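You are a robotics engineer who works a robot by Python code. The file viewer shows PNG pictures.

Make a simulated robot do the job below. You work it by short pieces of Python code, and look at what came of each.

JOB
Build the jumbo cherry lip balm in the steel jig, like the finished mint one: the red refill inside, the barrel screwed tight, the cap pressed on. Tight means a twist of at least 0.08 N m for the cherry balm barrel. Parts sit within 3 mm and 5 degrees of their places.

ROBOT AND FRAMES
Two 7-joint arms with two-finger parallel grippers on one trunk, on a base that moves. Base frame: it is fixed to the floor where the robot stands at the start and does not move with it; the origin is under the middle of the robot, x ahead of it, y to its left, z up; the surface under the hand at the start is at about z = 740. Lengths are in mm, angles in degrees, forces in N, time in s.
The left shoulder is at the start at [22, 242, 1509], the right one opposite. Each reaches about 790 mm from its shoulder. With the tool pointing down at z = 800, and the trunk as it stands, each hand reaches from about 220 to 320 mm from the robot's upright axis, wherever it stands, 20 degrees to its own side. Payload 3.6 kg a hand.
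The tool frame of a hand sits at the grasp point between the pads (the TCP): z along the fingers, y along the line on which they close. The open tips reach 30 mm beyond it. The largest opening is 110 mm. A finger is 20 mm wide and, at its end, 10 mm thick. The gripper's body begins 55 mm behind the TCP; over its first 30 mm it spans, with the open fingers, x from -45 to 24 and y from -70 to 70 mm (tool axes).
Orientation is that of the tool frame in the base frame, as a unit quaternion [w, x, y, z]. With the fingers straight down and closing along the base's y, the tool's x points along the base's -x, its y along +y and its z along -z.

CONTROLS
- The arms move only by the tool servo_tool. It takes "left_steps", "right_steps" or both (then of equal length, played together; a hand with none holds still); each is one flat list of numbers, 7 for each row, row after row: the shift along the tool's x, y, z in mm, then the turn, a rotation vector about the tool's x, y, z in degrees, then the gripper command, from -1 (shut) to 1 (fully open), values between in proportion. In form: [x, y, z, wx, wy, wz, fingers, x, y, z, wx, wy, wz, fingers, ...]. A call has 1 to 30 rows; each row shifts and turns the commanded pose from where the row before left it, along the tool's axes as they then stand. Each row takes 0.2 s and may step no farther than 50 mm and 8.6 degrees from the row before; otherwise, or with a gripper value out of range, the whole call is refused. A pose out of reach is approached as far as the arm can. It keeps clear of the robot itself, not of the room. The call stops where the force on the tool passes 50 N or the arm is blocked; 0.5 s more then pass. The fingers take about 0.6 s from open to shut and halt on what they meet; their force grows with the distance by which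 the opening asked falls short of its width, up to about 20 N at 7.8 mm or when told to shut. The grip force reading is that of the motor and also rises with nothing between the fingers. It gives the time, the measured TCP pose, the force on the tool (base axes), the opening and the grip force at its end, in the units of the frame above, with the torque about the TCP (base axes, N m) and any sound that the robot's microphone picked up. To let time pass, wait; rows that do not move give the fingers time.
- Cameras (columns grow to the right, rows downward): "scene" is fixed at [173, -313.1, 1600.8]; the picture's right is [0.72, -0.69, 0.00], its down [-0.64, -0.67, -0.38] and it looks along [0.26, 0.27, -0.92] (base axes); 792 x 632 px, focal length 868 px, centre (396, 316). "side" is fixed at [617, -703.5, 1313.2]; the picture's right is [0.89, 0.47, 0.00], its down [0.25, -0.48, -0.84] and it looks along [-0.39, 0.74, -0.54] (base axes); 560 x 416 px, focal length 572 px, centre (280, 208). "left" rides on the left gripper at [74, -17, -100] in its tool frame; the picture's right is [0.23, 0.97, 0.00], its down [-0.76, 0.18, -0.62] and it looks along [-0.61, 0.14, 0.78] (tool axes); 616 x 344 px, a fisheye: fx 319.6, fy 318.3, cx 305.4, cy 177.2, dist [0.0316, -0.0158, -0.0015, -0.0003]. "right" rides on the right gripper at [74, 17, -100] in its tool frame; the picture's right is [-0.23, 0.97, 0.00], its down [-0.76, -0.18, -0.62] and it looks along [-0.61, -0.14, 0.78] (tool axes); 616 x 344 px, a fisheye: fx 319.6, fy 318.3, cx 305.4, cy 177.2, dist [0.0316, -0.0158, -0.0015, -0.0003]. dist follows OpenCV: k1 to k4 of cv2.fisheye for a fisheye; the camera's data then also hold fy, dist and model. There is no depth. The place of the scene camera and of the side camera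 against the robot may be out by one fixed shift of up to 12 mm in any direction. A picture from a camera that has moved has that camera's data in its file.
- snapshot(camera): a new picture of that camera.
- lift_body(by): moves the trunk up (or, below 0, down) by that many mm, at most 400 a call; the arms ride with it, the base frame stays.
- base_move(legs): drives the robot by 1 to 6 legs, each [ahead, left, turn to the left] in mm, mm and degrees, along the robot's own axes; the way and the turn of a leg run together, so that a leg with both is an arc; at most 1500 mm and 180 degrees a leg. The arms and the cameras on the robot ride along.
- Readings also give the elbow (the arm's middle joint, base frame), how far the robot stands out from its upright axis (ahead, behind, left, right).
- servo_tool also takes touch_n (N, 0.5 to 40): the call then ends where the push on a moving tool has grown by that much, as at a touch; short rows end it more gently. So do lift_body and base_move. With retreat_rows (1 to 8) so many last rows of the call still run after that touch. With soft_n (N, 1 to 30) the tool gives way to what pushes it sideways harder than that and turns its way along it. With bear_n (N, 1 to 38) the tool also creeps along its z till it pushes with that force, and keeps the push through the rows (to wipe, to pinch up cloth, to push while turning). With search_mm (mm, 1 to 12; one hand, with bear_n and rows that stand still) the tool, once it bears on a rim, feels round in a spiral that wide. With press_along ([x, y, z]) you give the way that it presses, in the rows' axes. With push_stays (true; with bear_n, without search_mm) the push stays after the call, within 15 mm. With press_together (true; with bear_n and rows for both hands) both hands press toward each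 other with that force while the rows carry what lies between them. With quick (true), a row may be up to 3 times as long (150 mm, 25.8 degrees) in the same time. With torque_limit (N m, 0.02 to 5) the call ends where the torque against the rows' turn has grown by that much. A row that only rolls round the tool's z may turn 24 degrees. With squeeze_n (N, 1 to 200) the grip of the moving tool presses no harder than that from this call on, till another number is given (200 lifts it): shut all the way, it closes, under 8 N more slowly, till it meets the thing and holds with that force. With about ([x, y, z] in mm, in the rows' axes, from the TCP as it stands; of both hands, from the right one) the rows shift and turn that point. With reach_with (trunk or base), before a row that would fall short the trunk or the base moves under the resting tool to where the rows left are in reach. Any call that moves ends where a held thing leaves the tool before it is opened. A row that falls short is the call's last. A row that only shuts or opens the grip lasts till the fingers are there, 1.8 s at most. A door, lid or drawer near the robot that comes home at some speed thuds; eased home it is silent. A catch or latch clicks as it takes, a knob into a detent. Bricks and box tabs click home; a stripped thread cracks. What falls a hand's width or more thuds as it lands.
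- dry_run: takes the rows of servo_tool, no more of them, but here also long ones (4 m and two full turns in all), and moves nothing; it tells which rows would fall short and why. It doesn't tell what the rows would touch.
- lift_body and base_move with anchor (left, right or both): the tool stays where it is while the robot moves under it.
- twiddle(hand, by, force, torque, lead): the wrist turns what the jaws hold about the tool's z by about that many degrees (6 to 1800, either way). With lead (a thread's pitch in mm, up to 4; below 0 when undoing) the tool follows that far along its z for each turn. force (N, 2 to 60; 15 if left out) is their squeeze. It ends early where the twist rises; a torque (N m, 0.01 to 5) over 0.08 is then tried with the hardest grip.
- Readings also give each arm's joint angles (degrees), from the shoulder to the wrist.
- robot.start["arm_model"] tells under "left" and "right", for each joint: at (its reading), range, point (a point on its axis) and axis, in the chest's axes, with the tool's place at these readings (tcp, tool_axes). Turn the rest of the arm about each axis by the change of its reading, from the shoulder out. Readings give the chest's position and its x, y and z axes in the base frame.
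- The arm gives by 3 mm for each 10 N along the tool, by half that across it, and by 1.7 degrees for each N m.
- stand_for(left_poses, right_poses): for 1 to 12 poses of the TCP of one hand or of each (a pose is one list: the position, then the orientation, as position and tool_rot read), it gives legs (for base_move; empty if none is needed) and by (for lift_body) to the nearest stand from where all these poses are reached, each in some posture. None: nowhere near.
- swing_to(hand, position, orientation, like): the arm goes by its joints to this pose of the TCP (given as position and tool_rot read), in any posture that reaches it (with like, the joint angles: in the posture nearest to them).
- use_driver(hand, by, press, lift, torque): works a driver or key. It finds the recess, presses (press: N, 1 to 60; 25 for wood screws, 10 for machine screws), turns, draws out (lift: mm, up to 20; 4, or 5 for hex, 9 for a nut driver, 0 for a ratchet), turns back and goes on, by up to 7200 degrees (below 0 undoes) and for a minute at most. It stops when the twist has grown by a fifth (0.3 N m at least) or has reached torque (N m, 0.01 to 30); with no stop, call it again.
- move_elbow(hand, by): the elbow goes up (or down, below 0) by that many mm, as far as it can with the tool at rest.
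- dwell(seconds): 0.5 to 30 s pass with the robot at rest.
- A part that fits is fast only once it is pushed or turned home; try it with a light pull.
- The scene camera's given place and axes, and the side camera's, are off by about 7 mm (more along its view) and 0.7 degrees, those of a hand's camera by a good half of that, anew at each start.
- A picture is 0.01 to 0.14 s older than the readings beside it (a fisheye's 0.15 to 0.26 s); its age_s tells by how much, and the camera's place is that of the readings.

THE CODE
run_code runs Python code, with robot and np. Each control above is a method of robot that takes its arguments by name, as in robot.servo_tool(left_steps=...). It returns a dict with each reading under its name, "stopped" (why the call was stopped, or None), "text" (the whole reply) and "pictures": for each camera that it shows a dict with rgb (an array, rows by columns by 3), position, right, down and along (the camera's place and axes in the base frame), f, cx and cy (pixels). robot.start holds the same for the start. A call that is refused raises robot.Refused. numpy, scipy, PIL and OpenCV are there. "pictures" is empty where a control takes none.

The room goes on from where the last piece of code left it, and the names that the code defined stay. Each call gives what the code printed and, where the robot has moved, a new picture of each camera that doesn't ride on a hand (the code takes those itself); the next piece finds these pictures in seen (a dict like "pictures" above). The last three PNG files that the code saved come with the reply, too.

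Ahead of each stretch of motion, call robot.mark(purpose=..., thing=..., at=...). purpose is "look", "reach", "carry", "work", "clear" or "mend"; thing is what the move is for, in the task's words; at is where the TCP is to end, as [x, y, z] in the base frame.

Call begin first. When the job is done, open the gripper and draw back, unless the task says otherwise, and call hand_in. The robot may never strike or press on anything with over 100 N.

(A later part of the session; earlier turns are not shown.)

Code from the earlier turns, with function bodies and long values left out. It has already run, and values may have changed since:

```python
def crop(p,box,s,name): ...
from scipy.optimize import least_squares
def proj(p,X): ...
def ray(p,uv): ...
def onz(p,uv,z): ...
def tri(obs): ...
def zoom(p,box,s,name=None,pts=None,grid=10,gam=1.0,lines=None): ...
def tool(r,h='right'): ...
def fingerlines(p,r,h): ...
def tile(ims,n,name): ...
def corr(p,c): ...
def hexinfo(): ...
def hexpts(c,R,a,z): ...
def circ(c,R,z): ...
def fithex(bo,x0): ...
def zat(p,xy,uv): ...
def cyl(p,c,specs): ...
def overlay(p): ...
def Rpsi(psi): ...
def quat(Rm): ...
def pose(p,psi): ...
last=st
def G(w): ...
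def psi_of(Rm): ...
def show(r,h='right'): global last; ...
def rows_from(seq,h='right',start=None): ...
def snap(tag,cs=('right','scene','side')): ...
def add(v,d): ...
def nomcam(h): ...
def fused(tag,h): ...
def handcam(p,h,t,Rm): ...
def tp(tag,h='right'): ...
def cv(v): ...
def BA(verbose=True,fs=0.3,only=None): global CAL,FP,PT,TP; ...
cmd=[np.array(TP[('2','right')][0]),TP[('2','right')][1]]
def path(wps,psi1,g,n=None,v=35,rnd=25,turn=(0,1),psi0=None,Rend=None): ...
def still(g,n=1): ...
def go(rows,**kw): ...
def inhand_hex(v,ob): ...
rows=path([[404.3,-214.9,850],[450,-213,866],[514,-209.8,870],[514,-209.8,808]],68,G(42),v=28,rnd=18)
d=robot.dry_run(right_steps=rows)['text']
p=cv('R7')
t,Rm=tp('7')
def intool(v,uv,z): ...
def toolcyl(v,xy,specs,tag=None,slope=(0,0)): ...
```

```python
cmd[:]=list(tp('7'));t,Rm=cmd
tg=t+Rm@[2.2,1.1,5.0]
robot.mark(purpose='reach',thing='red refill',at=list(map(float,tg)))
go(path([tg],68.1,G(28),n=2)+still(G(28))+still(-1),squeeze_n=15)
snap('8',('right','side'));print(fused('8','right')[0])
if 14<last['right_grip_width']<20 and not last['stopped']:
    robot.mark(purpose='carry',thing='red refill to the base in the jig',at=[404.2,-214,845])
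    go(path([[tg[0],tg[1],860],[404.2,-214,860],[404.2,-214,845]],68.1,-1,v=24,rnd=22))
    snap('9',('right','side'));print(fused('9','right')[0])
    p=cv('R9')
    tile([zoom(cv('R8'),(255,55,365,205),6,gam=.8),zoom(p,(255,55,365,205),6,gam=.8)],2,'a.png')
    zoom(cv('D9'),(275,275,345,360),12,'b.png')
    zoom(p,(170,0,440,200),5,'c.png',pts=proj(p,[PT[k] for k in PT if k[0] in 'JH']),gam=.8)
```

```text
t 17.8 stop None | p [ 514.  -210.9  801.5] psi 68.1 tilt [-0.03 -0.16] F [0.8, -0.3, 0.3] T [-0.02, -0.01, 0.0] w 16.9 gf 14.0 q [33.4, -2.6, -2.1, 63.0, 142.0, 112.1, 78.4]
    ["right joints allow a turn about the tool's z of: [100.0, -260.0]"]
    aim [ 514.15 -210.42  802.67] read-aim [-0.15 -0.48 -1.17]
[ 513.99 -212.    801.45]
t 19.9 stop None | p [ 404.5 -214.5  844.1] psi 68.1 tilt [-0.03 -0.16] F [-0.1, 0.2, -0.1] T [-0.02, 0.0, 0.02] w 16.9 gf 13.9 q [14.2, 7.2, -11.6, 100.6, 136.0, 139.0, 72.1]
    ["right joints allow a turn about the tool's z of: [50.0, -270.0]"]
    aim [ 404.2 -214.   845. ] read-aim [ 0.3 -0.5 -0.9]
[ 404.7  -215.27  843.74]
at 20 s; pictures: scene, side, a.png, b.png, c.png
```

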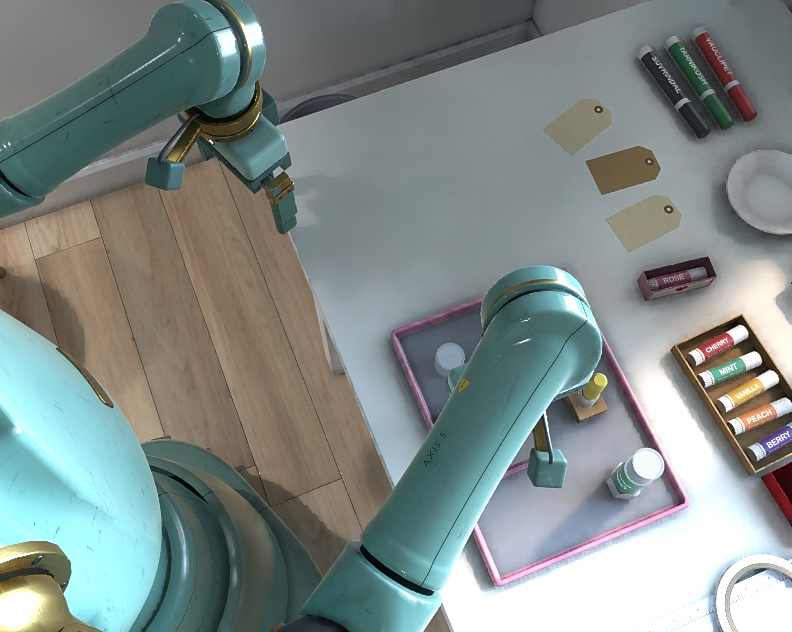

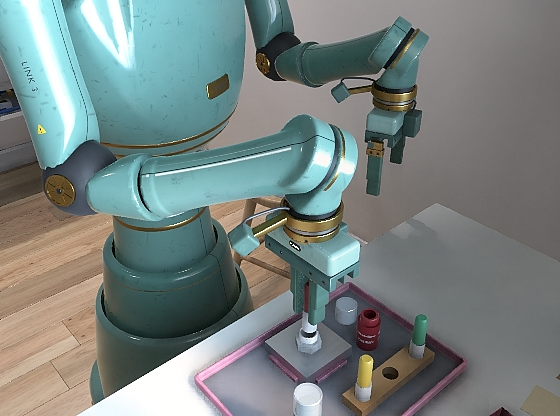

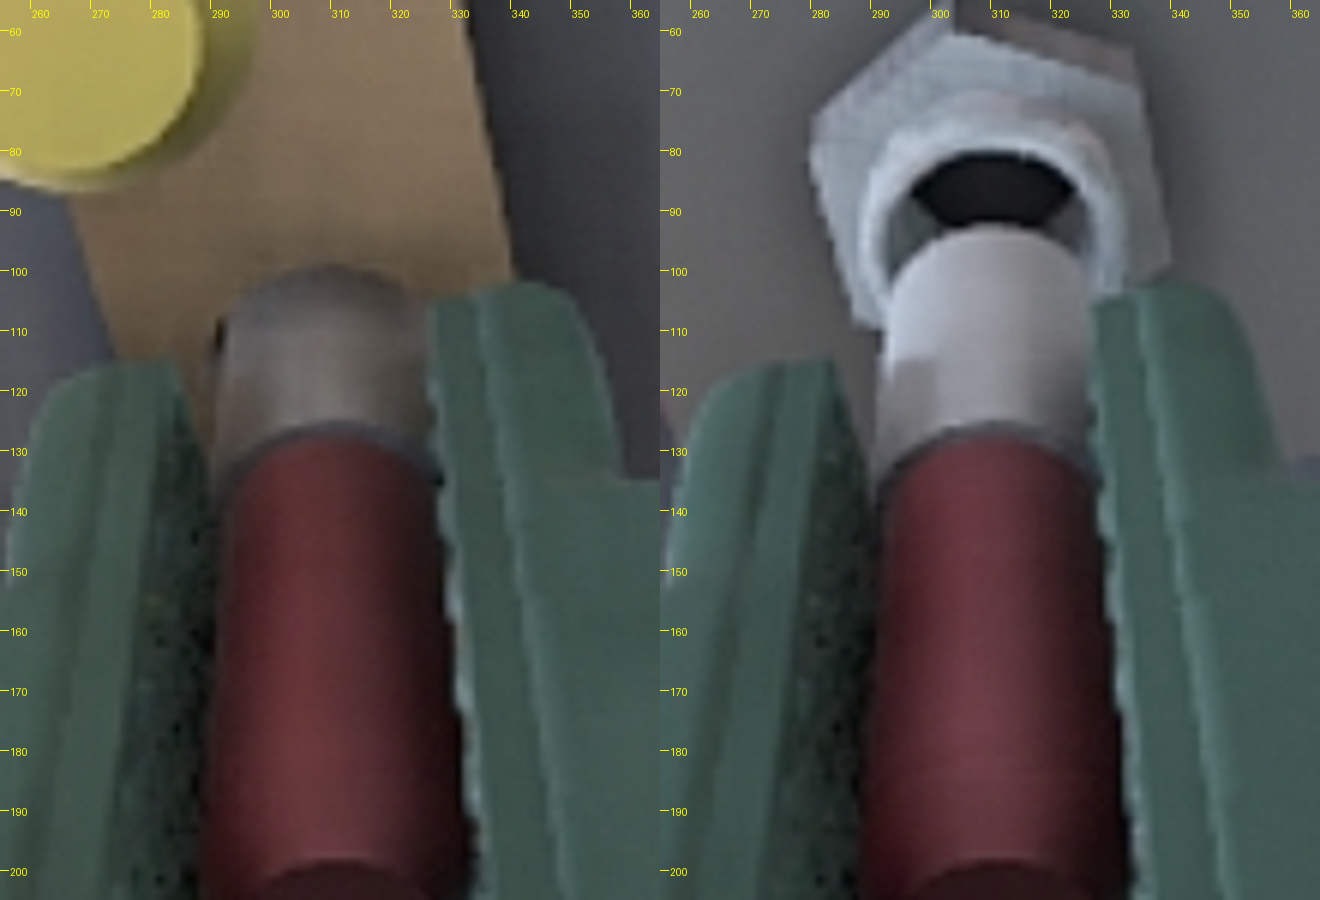

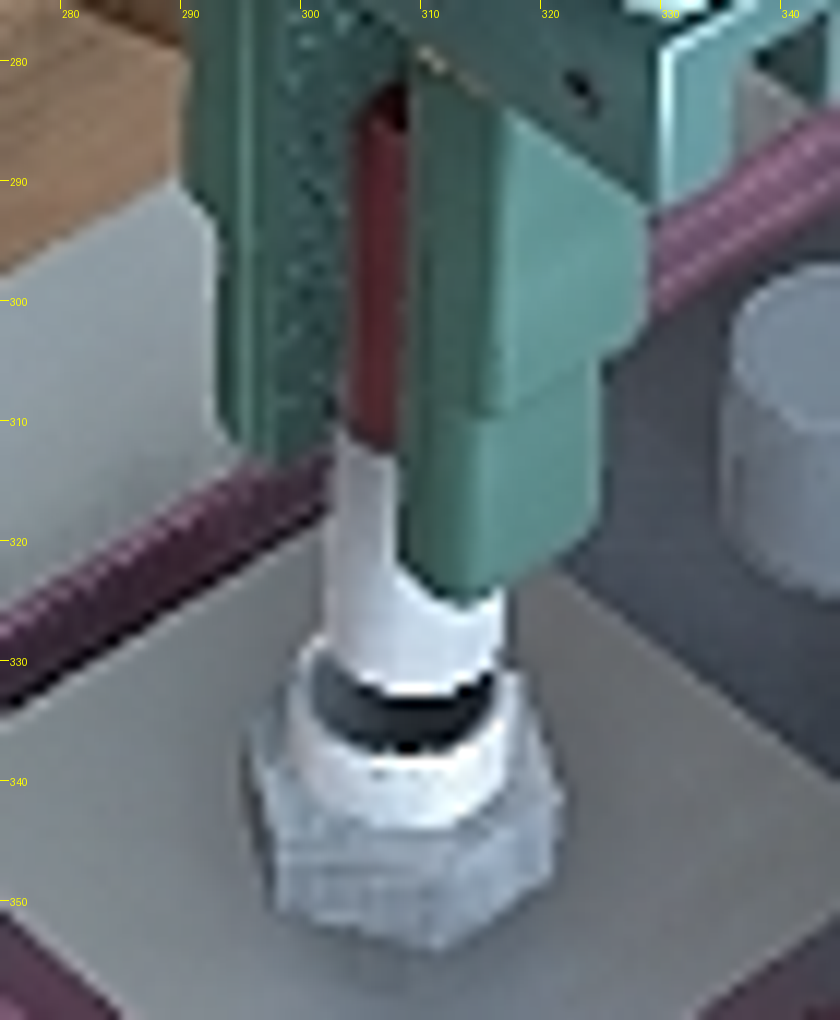

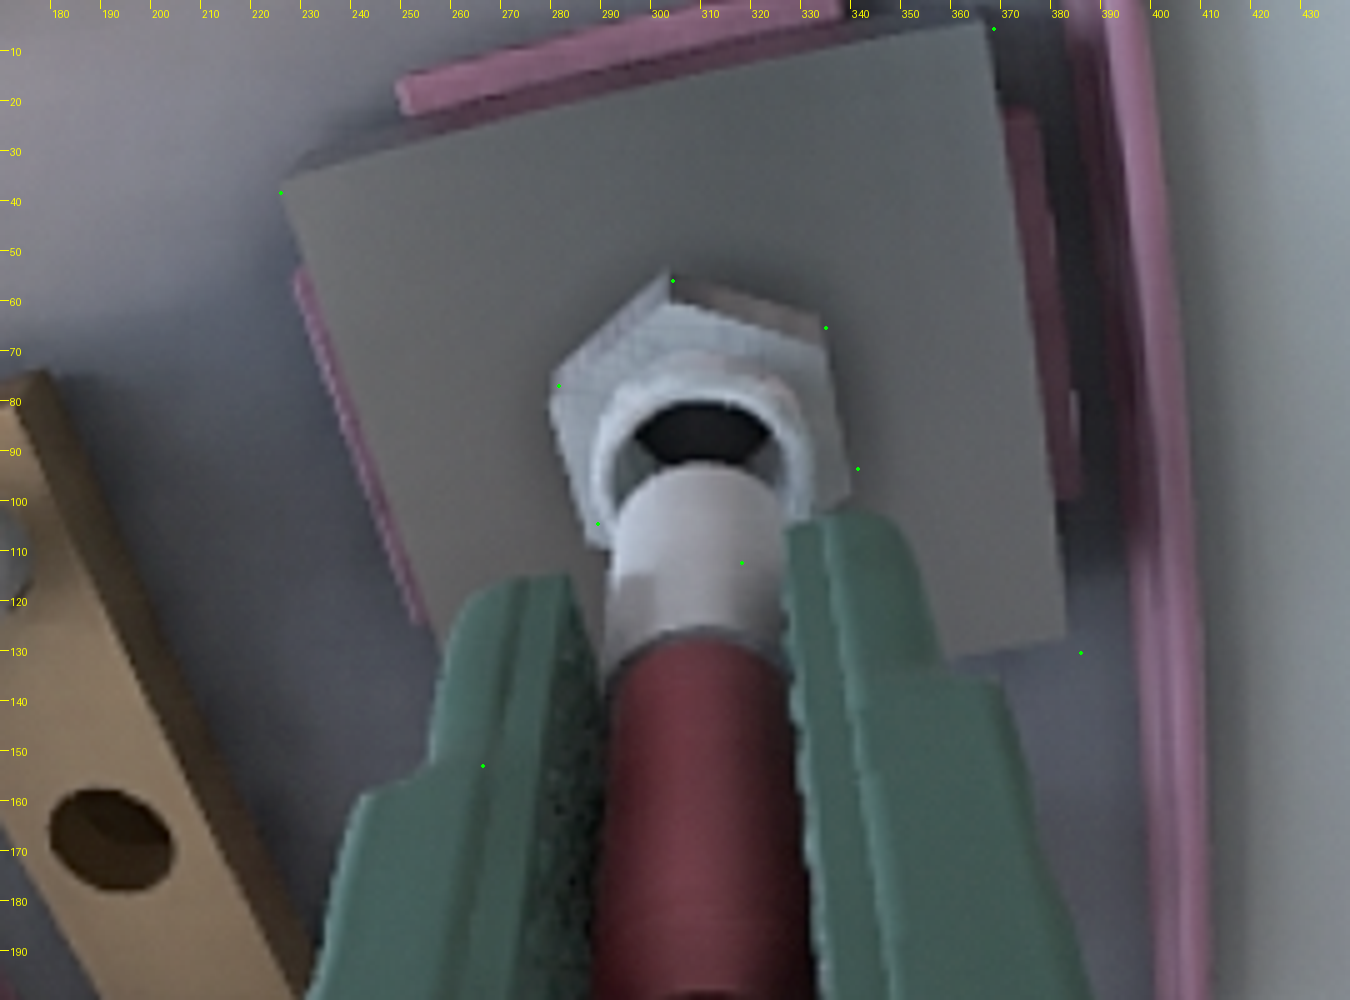

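```python
add('R9',{'JC':(226,36.7),'JD':(366.8,3.6),'JA':(383.2,127)})
add('R6',{'JC':(194.8,69.7),'H3':(301,92.3)})
add('R7',{'red':(312.5,186)})
BA(only=['neck','barrel','cap','red']);hexinfo()
def fitcirc(ob,x0,R=None,z=None):
    def res(x):
        r=[]
        for v,uv in ob:
            q=onz(cv(v),uv,x[2]);r.append(np.hypot(*(q-x[:3])[:2])-x[3])
        if R: r.append((x[3]-R)*2)
        if z: r.append((x[2]-z)*2)
        return r
    s=least_squares(res,x0);print(s.x,s.fun);return s.x
cup=fitcirc([('R9',u) for u in[(310.5,92.2),(300,95.5),(320,94.8),(294.5,102),(325,100)]]+[('D9',u) for u in[(309.5,333),(302.3,327.5),(317,328),(305,331.8),(314,332)]],[404,-214,790,8.7])
bore=fitcirc([('R9',u) for u in[(310,79.8),(292.6,96.5),(326.8,97),(298,85),(322,84.5)]]+[('D9',u) for u in[(308.3,337.7),(300.8,331.8),(315.8,332.5),(308,326.7)]],[404,-214,782,9.3])
print(bore-cup)
tile([zoom(cv('R9'),(280,70,340,130),12,gam=.8,lines=cyl(cv('R9'),cup,[(cup[3],cup[2])])+cyl(cv('R9'),bore,[(bore[3],bore[2])])),zoom(cv('D9'),(293,315,323,345),24,lines=cyl(cv('D9'),cup,[(cup[3],cup[2])])+cyl(cv('D9'),bore,[(bore[3],bore[2])]))],2,'a.png')
```

```text
cost 57.45435543357241 [-0.35  0.92 -0.09]
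scene [ -4.78 -12.64  -5.07  -0.4    0.19  -0.14  -0.05]
side [ 6.82 -1.03  3.31  0.18 -0.15  0.65  0.09]
right [-0.38 -0.54  8.45 -0.19 -0.45 -0.18  0.06]
left [ 2.17  0.32  2.1  -0.01 -0.04  0.41 -0.12]
('0', 'left') [ 411.92   -1.51 1093.97] [-0.35 -0.17 -0.14  0.01  0.01 -0.02]
('0', 'right') [ 343.2  -430.2  1055.17] [-0.26 -0.1  -0.23 -0.01  0.02  0.05]
('1', 'right') [ 367.59 -274.97 1055.27] [ 0.27 -0.13  0.08 -0.03 -0.01 -0.08]
('2', 'left') [385.18 130.38 859.82] [-0.04 -0.05 -0.06 -0.    0.    0.  ]
('2', 'right') [ 367.15 -274.08  821.39] [-0.23 -0.06 -0.12 -0.    0.02 -0.01]
('3', 'right') [ 366.88 -275.01  784.56] [ 0.36 -0.87 -0.13 -0.   -0.   -0.  ]
('4', 'right') [ 403.35 -212.95  804.12] [ 0.69  0.71  0.13  0.01 -0.02  0.01]
('6', 'right') [ 404.22 -214.72  791.45] [-0.42 -0.36 -0.81  0.01  0.01 -0.01]
('7', 'right') [ 515.96 -208.63  807.77] [-0.04  0.17  0.1  -0.   -0.   -0.  ]
('9', 'right') [ 404.75 -214.41  845.85] [0.05 0.86 2.1  0.03 0.   0.01]
neck [ 367.62 -274.18  774.52] [0.38 0.39 1.08]
barrel [ 466.86 -162.47  796.26] [0.46 0.59 1.1 ]
cap [ 423.58 -130.49  769.59] [0.46 0.66 1.18]
red [ 513.89 -210.2   819.92] [0.45 0.53 0.97]
[('tablec', 'L0', [0.3, 1.9]), ('rk1', 'L0', [-1.1, -0.9])]
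hex c [ 404.09 -214.28  761.23] R [18.42 18.4  18.09 18.38 18.08 18.31] ang [7.89 8.13 8.14 7.76 8.58 8.81]
jig c [ 404.17 -214.25  761.18] [79.3  79.97 79.46 79.87] [67.96 68.09 67.89 67.98]
[ 405.63 -212.46  788.49    8.72] [-0.65 -0.53 -0.5  -0.14 -0.38  0.25  1.12  0.16  0.75 -0.09]
[ 404.3  -214.83  782.49    9.49] [ 0.36 -0.32 -0.52 -0.2   0.08  0.14 -0.02  0.2   0.28]
[-1.33 -2.37 -6.    0.77]
at 20 s; pictures: a.png
```

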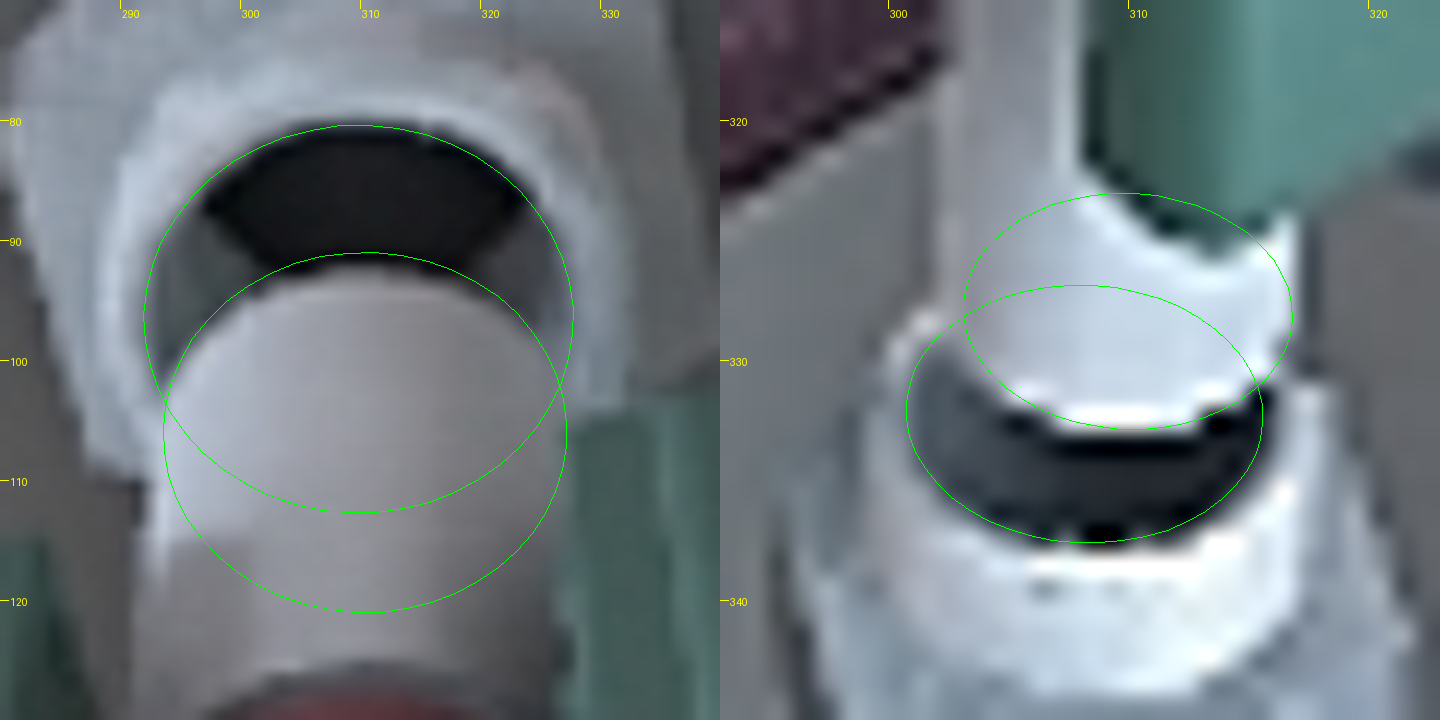

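```python
cmd[:]=list(tp('9'));t,Rm=cmd
x,y=t[0]-1.1,t[1]-1.8
robot.mark(purpose='carry',thing='red refill into the base',at=[x,y,812])
go(rows_from([([x,y,t[2]-d],Rpsi(68.1),-1) for d in (1.5,4,6,8,11,15,20,25,29,31.5,33.5,35,36.5)],start=cmd),touch_n=4)
snap('10',('right','side'));print(fused('10','right')[0])
tile([zoom(cv('R10'),(245,60,375,230),5,gam=.8),zoom(cv('D10'),(275,285,345,360),11)],2,'a.png')
```

```text
t 22.9 stop stopped in row 12 (right hand): the force on the tool changed by as much as was asked; the commanded pose now lies on the row's line, as far along as the tool got | p [ 402.1 -215.8  813.7] psi 68.0 tilt [0.67 0.04] F [2.1, -0.7, -0.3] T [-0.05, -0.09, 0.0] w 16.9 gf 14.4 q [11.5, 2.7, -7.4, 96.9, 137.4, 128.8, 73.7]
    ["right joints allow a turn about the tool's z of: [30.0, -270.0]", "stopped in row 12 (right hand): the force on the tool changed by as much as was asked; the commanded pose now lies on the row's line, as far along as the tool got"]
    aim [ 403.65 -216.21  809.35] read-aim [-1.55  0.41  4.35]
[ 402.61 -216.11  813.36]
at 23 s; pictures: scene, side, a.png
```

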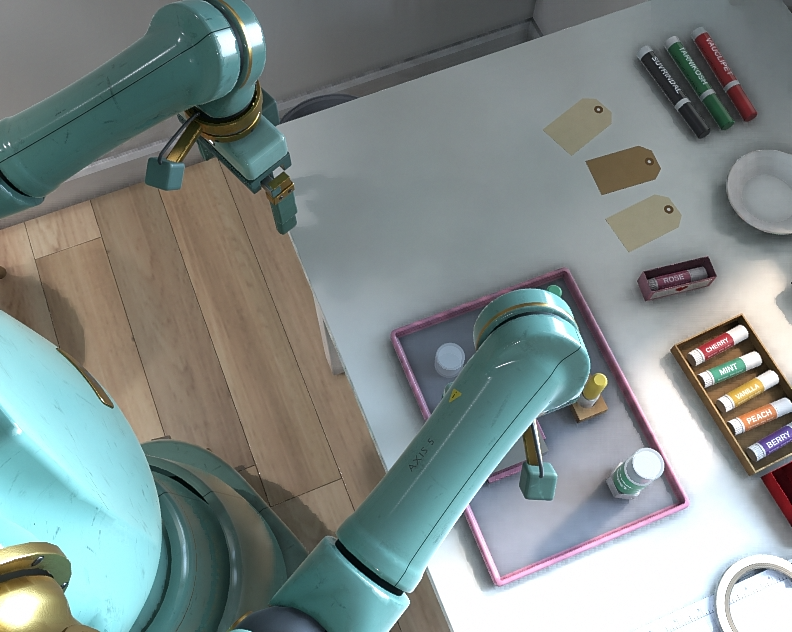

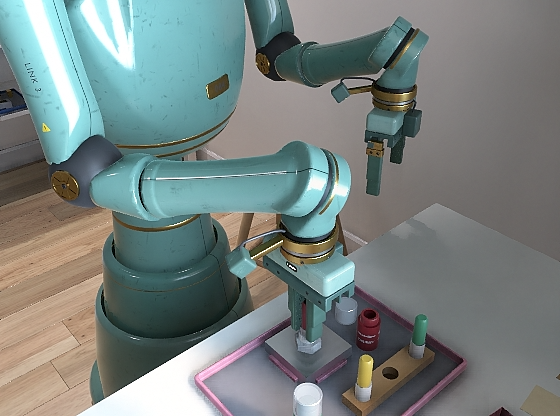

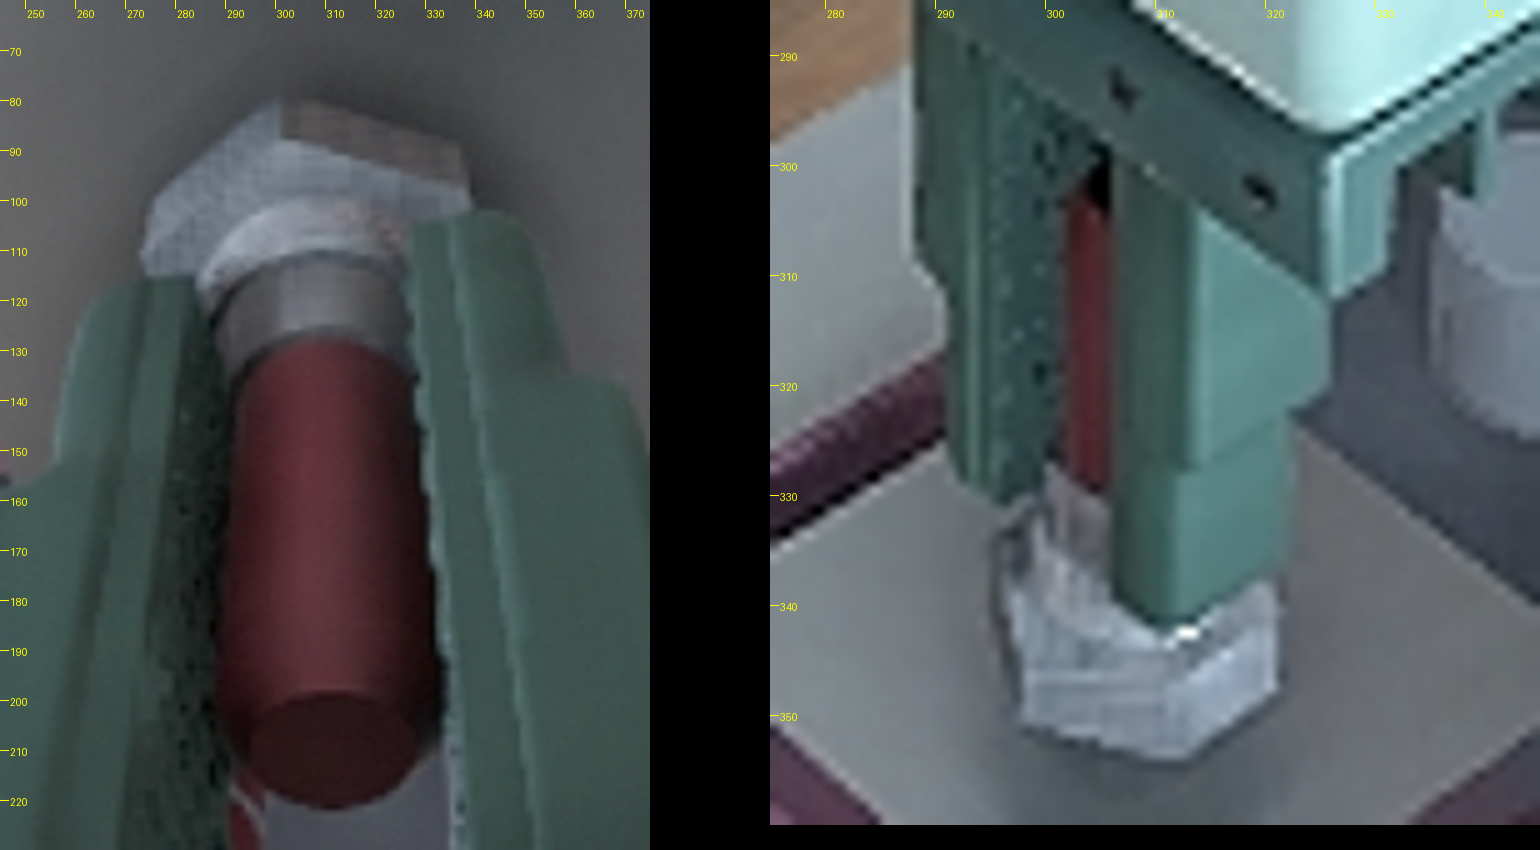

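```python
cmd[:]=list(tp('10'));t=cmd[0]
robot.mark(purpose='clear',thing='red refill',at=list(map(float,t)))
go(still(G(42)))
robot.mark(purpose='reach',thing='cherry balm barrel',at=[466.9,-162.4,794])
rows=path([[t[0],t[1],876],[466.9,-162.4,876],[466.9,-162.4,794]],190,G(42),rnd=16,turn=(0.02,.97))
d=robot.dry_run(right_steps=rows)['text'];print(d,len(rows)/7)
if d.startswith('every row'):
    go(rows)
    snap('11');print(fused('11','right')[0])
    p=cv('R11')
    zoom(p,(230,60,390,230),6,'a.png',gam=.7,lines=cyl(p,PT['barrel'],[(8,796.3),(11.7,796.3),(14.7,786.5),(14.7,744.4)]))
    zoom(cv('D11'),(280,275,400,365),10,'b.png',lines=cyl(cv('D11'),[404.2,-214.5],[(5.5,830)]))
```

```text
t 23.4 stop None | p [ 399.9 -215.7  813. ] psi 68.0 tilt [0.25 0.45] F [-0.7, -0.3, -0.2] T [0.02, -0.02, -0.03] w 42.0 gf 0.0 q [11.5, 2.8, -7.3, 96.8, 137.7, 129.1, 73.4]
    ["right joints allow a turn about the tool's z of: [30.0, -270.0]"]
    aim [ 402.61 -216.11  813.36] read-aim [-2.71  0.41 -0.36]
every row is in reach 17.0
t 27.3 stop None | p [ 465.3 -162.4  791. ] psi -170.1 tilt [-0.58  0.06] F [0.6, -0.4, -0.2] T [-0.04, 0.01, 0.02] w 42.0 gf 0.0 q [25.1, -1.8, -13.0, 73.9, 144.0, 116.5, -36.0]
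    ["right joints allow a turn about the tool's z of: [50.0, -150.0]"]
    aim [ 466.9 -162.4  794. ] read-aim [-1.6  0.  -3. ]
[ 465.43 -162.8   791.44]
at 27 s; pictures: scene, side, a.png, b.png
```

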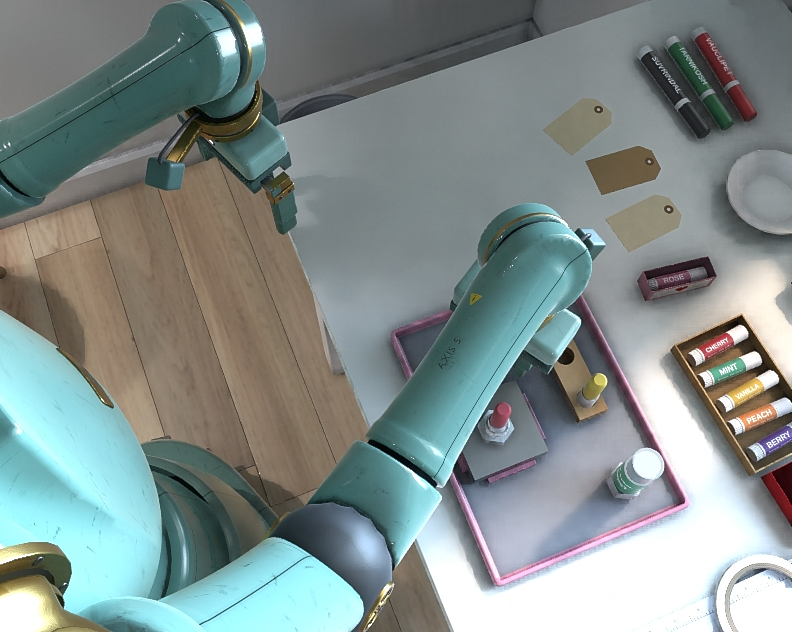

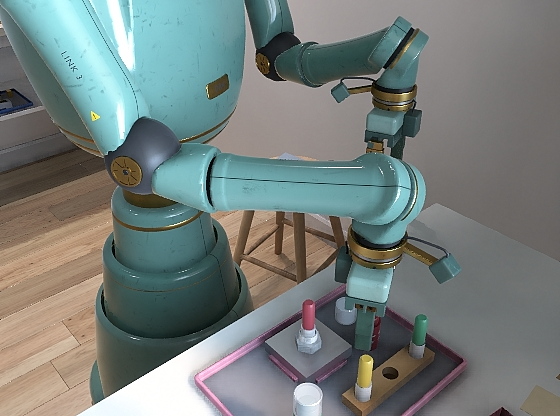

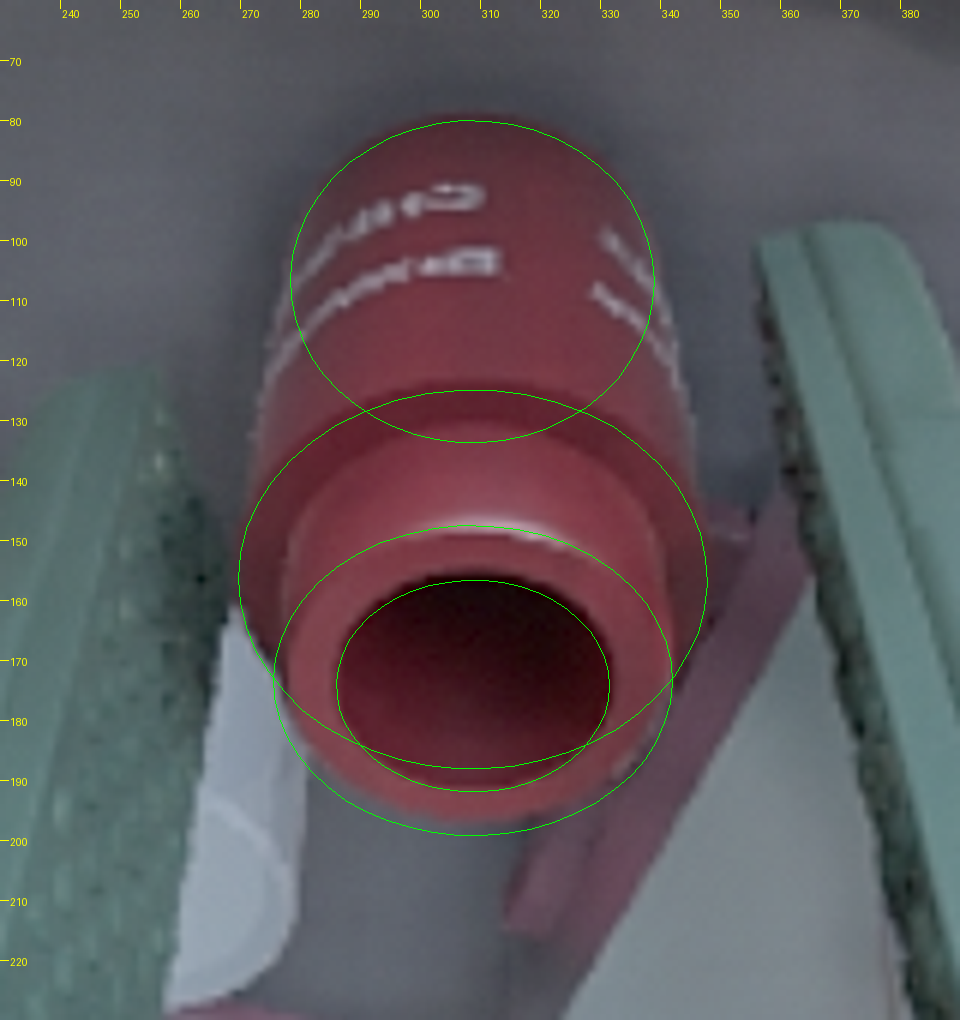

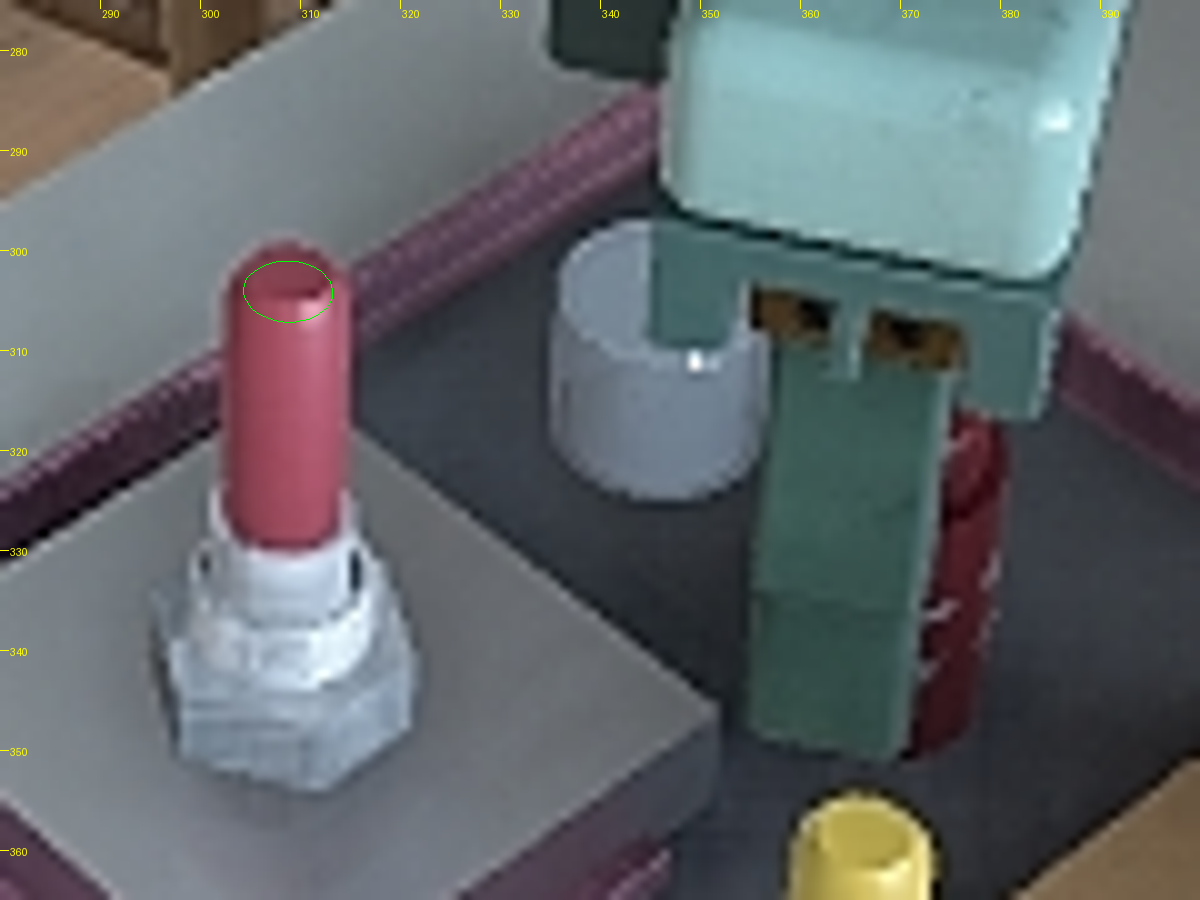

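```python
add('R11',{'barrel':(308.7,173.7)})
BA(only=['neck','barrel','cap','red']);hexinfo()
t,Rm=tp('11');print('barrel in tool',Rm.T@(PT['barrel']-t))
a=zoom(cv('S11'),(470,392,525,452),12);b=zoom(cv('R2'),(45,110,185,275),5,gam=.9)
tile([a,b],2,'a.png')
zoom(cv('R11'),(0,0,616,344),2,'b.png',grid=50,gam=.7)
```

```text
cost 57.595071637474746 [-0.36  0.91 -0.08]
scene [ -4.76 -12.62  -5.15  -0.39   0.18  -0.14  -0.05]
side [ 6.89 -1.11  3.16  0.17 -0.15  0.65  0.09]
right [-0.39 -0.52  8.48 -0.18 -0.45 -0.18  0.06]
left [ 2.14  0.31  2.13 -0.02 -0.03  0.41 -0.12]
('0', 'left') [ 411.95   -1.48 1093.97] [-0.33 -0.15 -0.14  0.01  0.01 -0.02]
('0', 'right') [ 343.22 -430.22 1055.16] [-0.24 -0.11 -0.24 -0.01  0.02  0.05]
('1', 'right') [ 367.61 -274.96 1055.27] [ 0.29 -0.13  0.09 -0.02 -0.02 -0.08]
('11', 'right') [ 465.29 -162.74  791.55] [-0.14  0.06  0.11 -0.   -0.    0.  ]
('2', 'left') [385.2  130.38 859.81] [-0.01 -0.05 -0.08 -0.    0.    0.  ]
('2', 'right') [ 367.15 -274.1   821.35] [-0.22 -0.07 -0.16 -0.    0.02 -0.01]
('3', 'right') [ 366.87 -275.04  784.54] [ 0.34 -0.9  -0.14 -0.   -0.   -0.  ]
('4', 'right') [ 403.36 -212.96  804.1 ] [ 0.7   0.7   0.1   0.01 -0.02  0.01]
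('6', 'right') [ 404.23 -214.73  791.43] [-0.41 -0.37 -0.83  0.01  0.01 -0.01]
('7', 'right') [ 515.99 -208.65  807.76] [-0.01  0.14  0.09 -0.    0.   -0.  ]
('9', 'right') [ 404.78 -214.41  845.81] [0.08 0.86 2.07 0.03 0.   0.01]
neck [ 367.67 -274.17  774.39] [0.37 0.36 1.03]
barrel [ 467.   -162.38  795.97] [0.35 0.39 0.88]
cap [ 423.65 -130.43  769.44] [0.44 0.59 1.12]
red [ 513.97 -210.15  819.8 ] [0.41 0.46 0.93]
[('tablec', 'L0', [0.3, 1.9]), ('rk1', 'L0', [-1.1, -0.9])]
hex c [ 404.14 -214.24  761.09] R [18.43 18.4  18.1  18.39 18.09 18.32] ang [7.89 8.12 8.15 7.75 8.59 8.81]
jig c [ 404.23 -214.22  761.05] [79.33 80.   79.49 79.9 ] [67.96 68.1  67.9  67.98]
barrel in tool [ 1.7  -0.07 -4.44]
at 27 s; pictures: a.png, b.png
```

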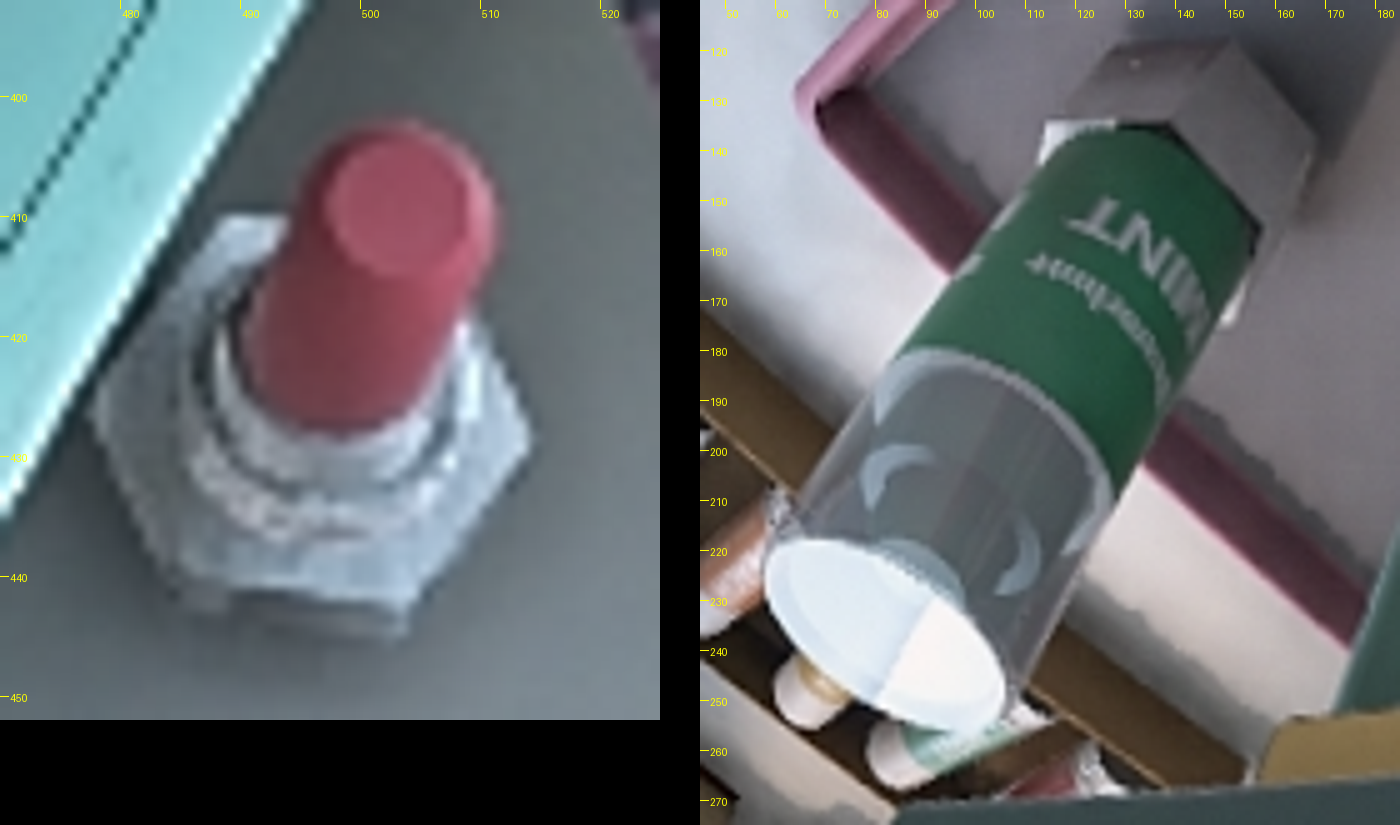

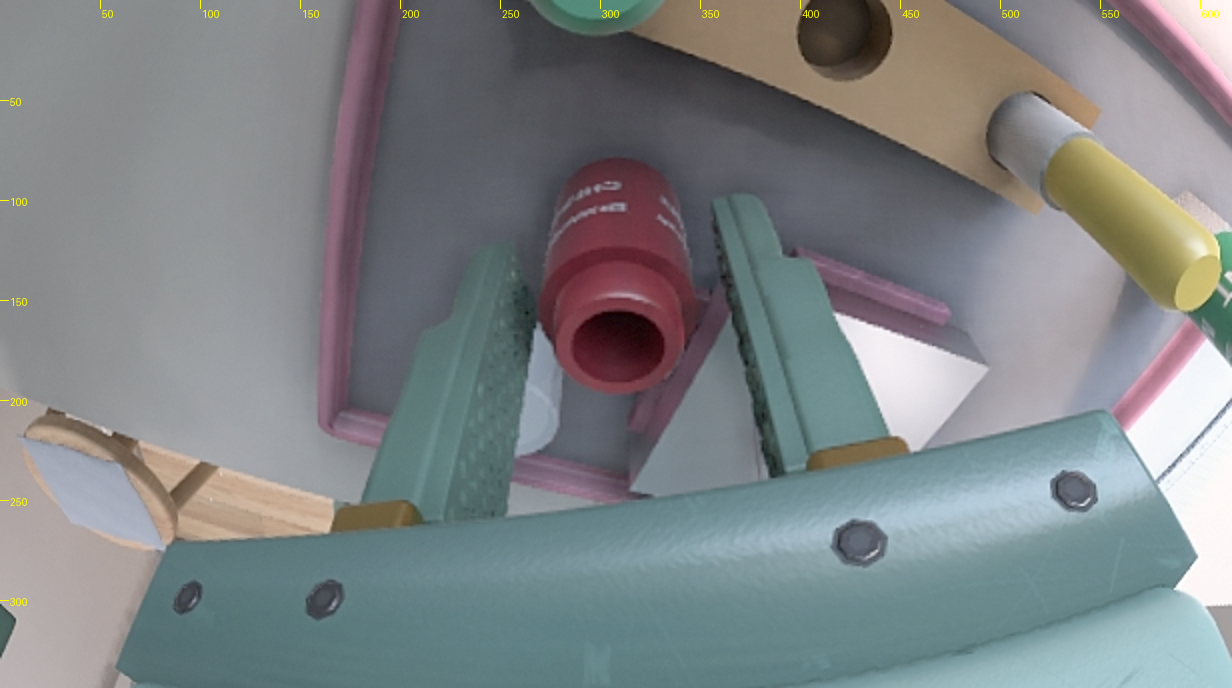

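```python
rt=tri([(cv('S11'),(503,409)),(cv('D11'),(308.7,302.3))]);print('refill top',rt)
cmd[:]=list(tp('11'))
robot.mark(purpose='reach',thing='cherry balm barrel',at=[467,-162.4,793])
go(path([[467,-162.4,793]],190,G(38),n=2)+still(G(38))+still(-1),squeeze_n=200)
snap('12',('right','side'));print(fused('12','right')[0],intool('R11',(308.7,173.7),-4.44))
if 26<last['right_grip_width']<32 and not last['stopped']:
    cmd[1]=fused('12','right')[1]
    robot.mark(purpose='carry',thing='cherry balm barrel over the refill',at=[404.2,-214.4,888])
    rows=path([[467,-162.4,898],[404.2,-214.4,898],[404.2,-214.4,888]],295,-1,rnd=22,psi0=190)
    d=robot.dry_run(right_steps=rows)['text'];print(d,len(rows)/7)
    if d.startswith('every row'):
        go(rows)
        snap('13',('right','side'));print(fused('13','right')[0])
        p=cv('R13')
        zoom(p,(200,0,420,220),5,'a.png',gam=.7,pts=proj(p,[PT[k] for k in PT if k[0] in 'JH']),lines=toolcyl('R13',(0,0),[(8,-3),(14.7,6.5),(14.7,48.6)]))
        zoom(cv('D13'),(275,245,345,360),9,'b.png',lines=toolcyl('D13',(0,0),[(8,-3),(14.7,48.6)]))
```

```text
refill top (array([ 403.67, -213.63,  832.02]), [0.1, 0.1])
Traceback (most recent call last):
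  File "code27", line 5, in <module>
    go(path([[467,-162.4,793]],190,G(38),n=2)+still(G(38))+still(-1),squeeze_n=200)
    ~~^^^^^^^^^^^^^^^^^^^^^^^^^^^^^^^^^^^^^^^^^^^^^^^^^^^^^^^^^^^^^^^^^^^^^^^^^^^^^
  File "code14", line 23, in go
    r=show(robot.servo_tool(right_steps=rows,**kw));t,Rm=cmd
           ~~~~~~~~~~~~~~~~^^^^^^^^^^^^^^^^^^^^^^^
Refused: row 1 steps farther than a row can; nothing moved
at 27 s; pictures: scene, side
```

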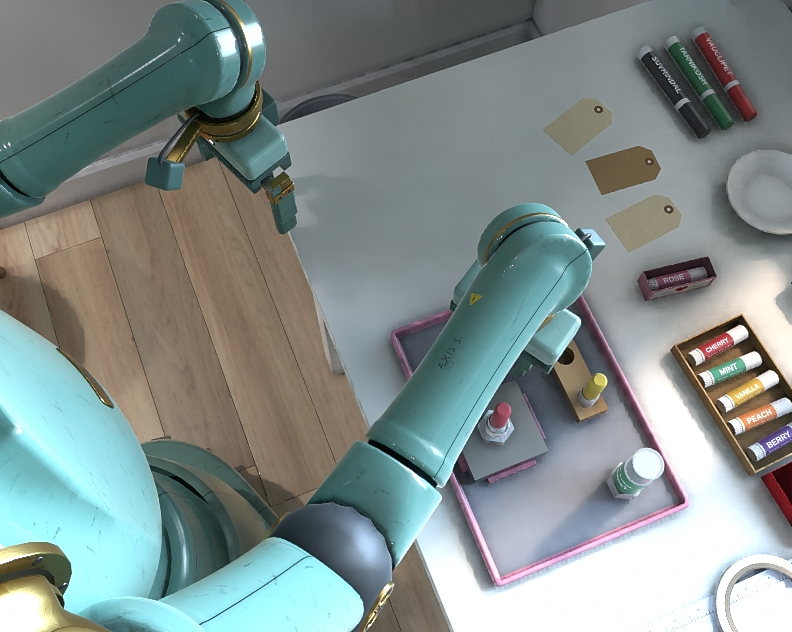

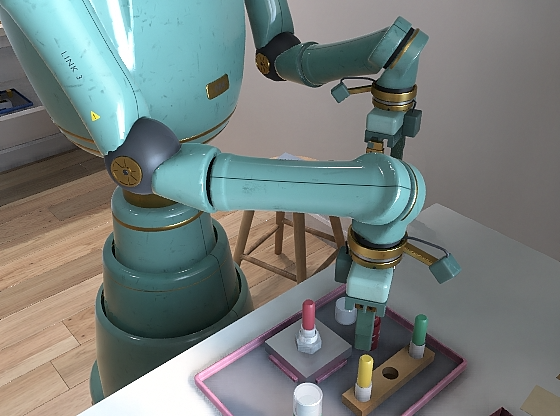

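```python
cmd[:]=list(tp('11'))
robot.mark(purpose='reach',thing='cherry balm barrel',at=[467,-162.4,793])
go(path([[467,-162.4,793]],190,G(38),n=2,psi0=190)+still(G(38))+still(-1),squeeze_n=200)
snap('12',('right','side'));print(fused('12','right')[0])
if 26<last['right_grip_width']<32 and not last['stopped']:
    cmd[1]=fused('12','right')[1]
    robot.mark(purpose='carry',thing='cherry balm barrel over the refill',at=[404.2,-214.2,888])
    rows=path([[467,-162.4,898],[404.2,-214.2,898],[404.2,-214.2,888]],295,-1,rnd=22,psi0=190)
    d=robot.dry_run(right_steps=rows)['text'];print(d,len(rows)/7)
    if d.startswith('every row'):
        go(rows)
        snap('13',('right','side'));print(fused('13','right')[0])
        p=cv('R13')
        zoom(p,(200,0,420,220),5,'a.png',gam=.7,pts=proj(p,[PT[k] for k in PT if k[0] in 'JH']),lines=toolcyl('R13',(0,0),[(8,-3),(14.7,6.5),(14.7,48.6)]))
        zoom(cv('D13'),(275,245,345,360),9,'b.png',lines=toolcyl('D13',(0,0),[(8,-3),(14.7,48.6)]))
```

```text
t 28.5 stop None | p [ 469.  -161.4  793. ] psi -169.9 tilt [-0.1  -0.12] F [-0.5, 0.2, -0.7] T [0.0, -0.03, 0.03] w 29.3 gf 20.1 q [25.1, -1.9, -12.9, 74.3, 143.9, 116.1, -35.8]
    ["right joints allow a turn about the tool's z of: [50.0, -150.0]"]
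    aim [ 467.  -162.4  793. ] read-aim [2. 1. 0.]
[ 468.46 -161.68  794.01]
every row is in reach 14.0
t 31.7 stop None | p [ 404.3 -213.8  889.3] psi -64.9 tilt [0.28 0.23] F [0.5, -0.2, 0.2] T [-0.02, -0.01, 0.0] w 29.3 gf 19.7 q [22.4, 23.9, -27.2, 107.1, 155.6, 142.0, -137.0]
    ["right joints allow a turn about the tool's z of: [150.0, -40.0]"]
    aim [ 404.2 -214.2  888. ] read-aim [0.1 0.4 1.3]
[ 404.6  -214.88  890.  ]
at 32 s; pictures: scene, side, a.png, b.png
```

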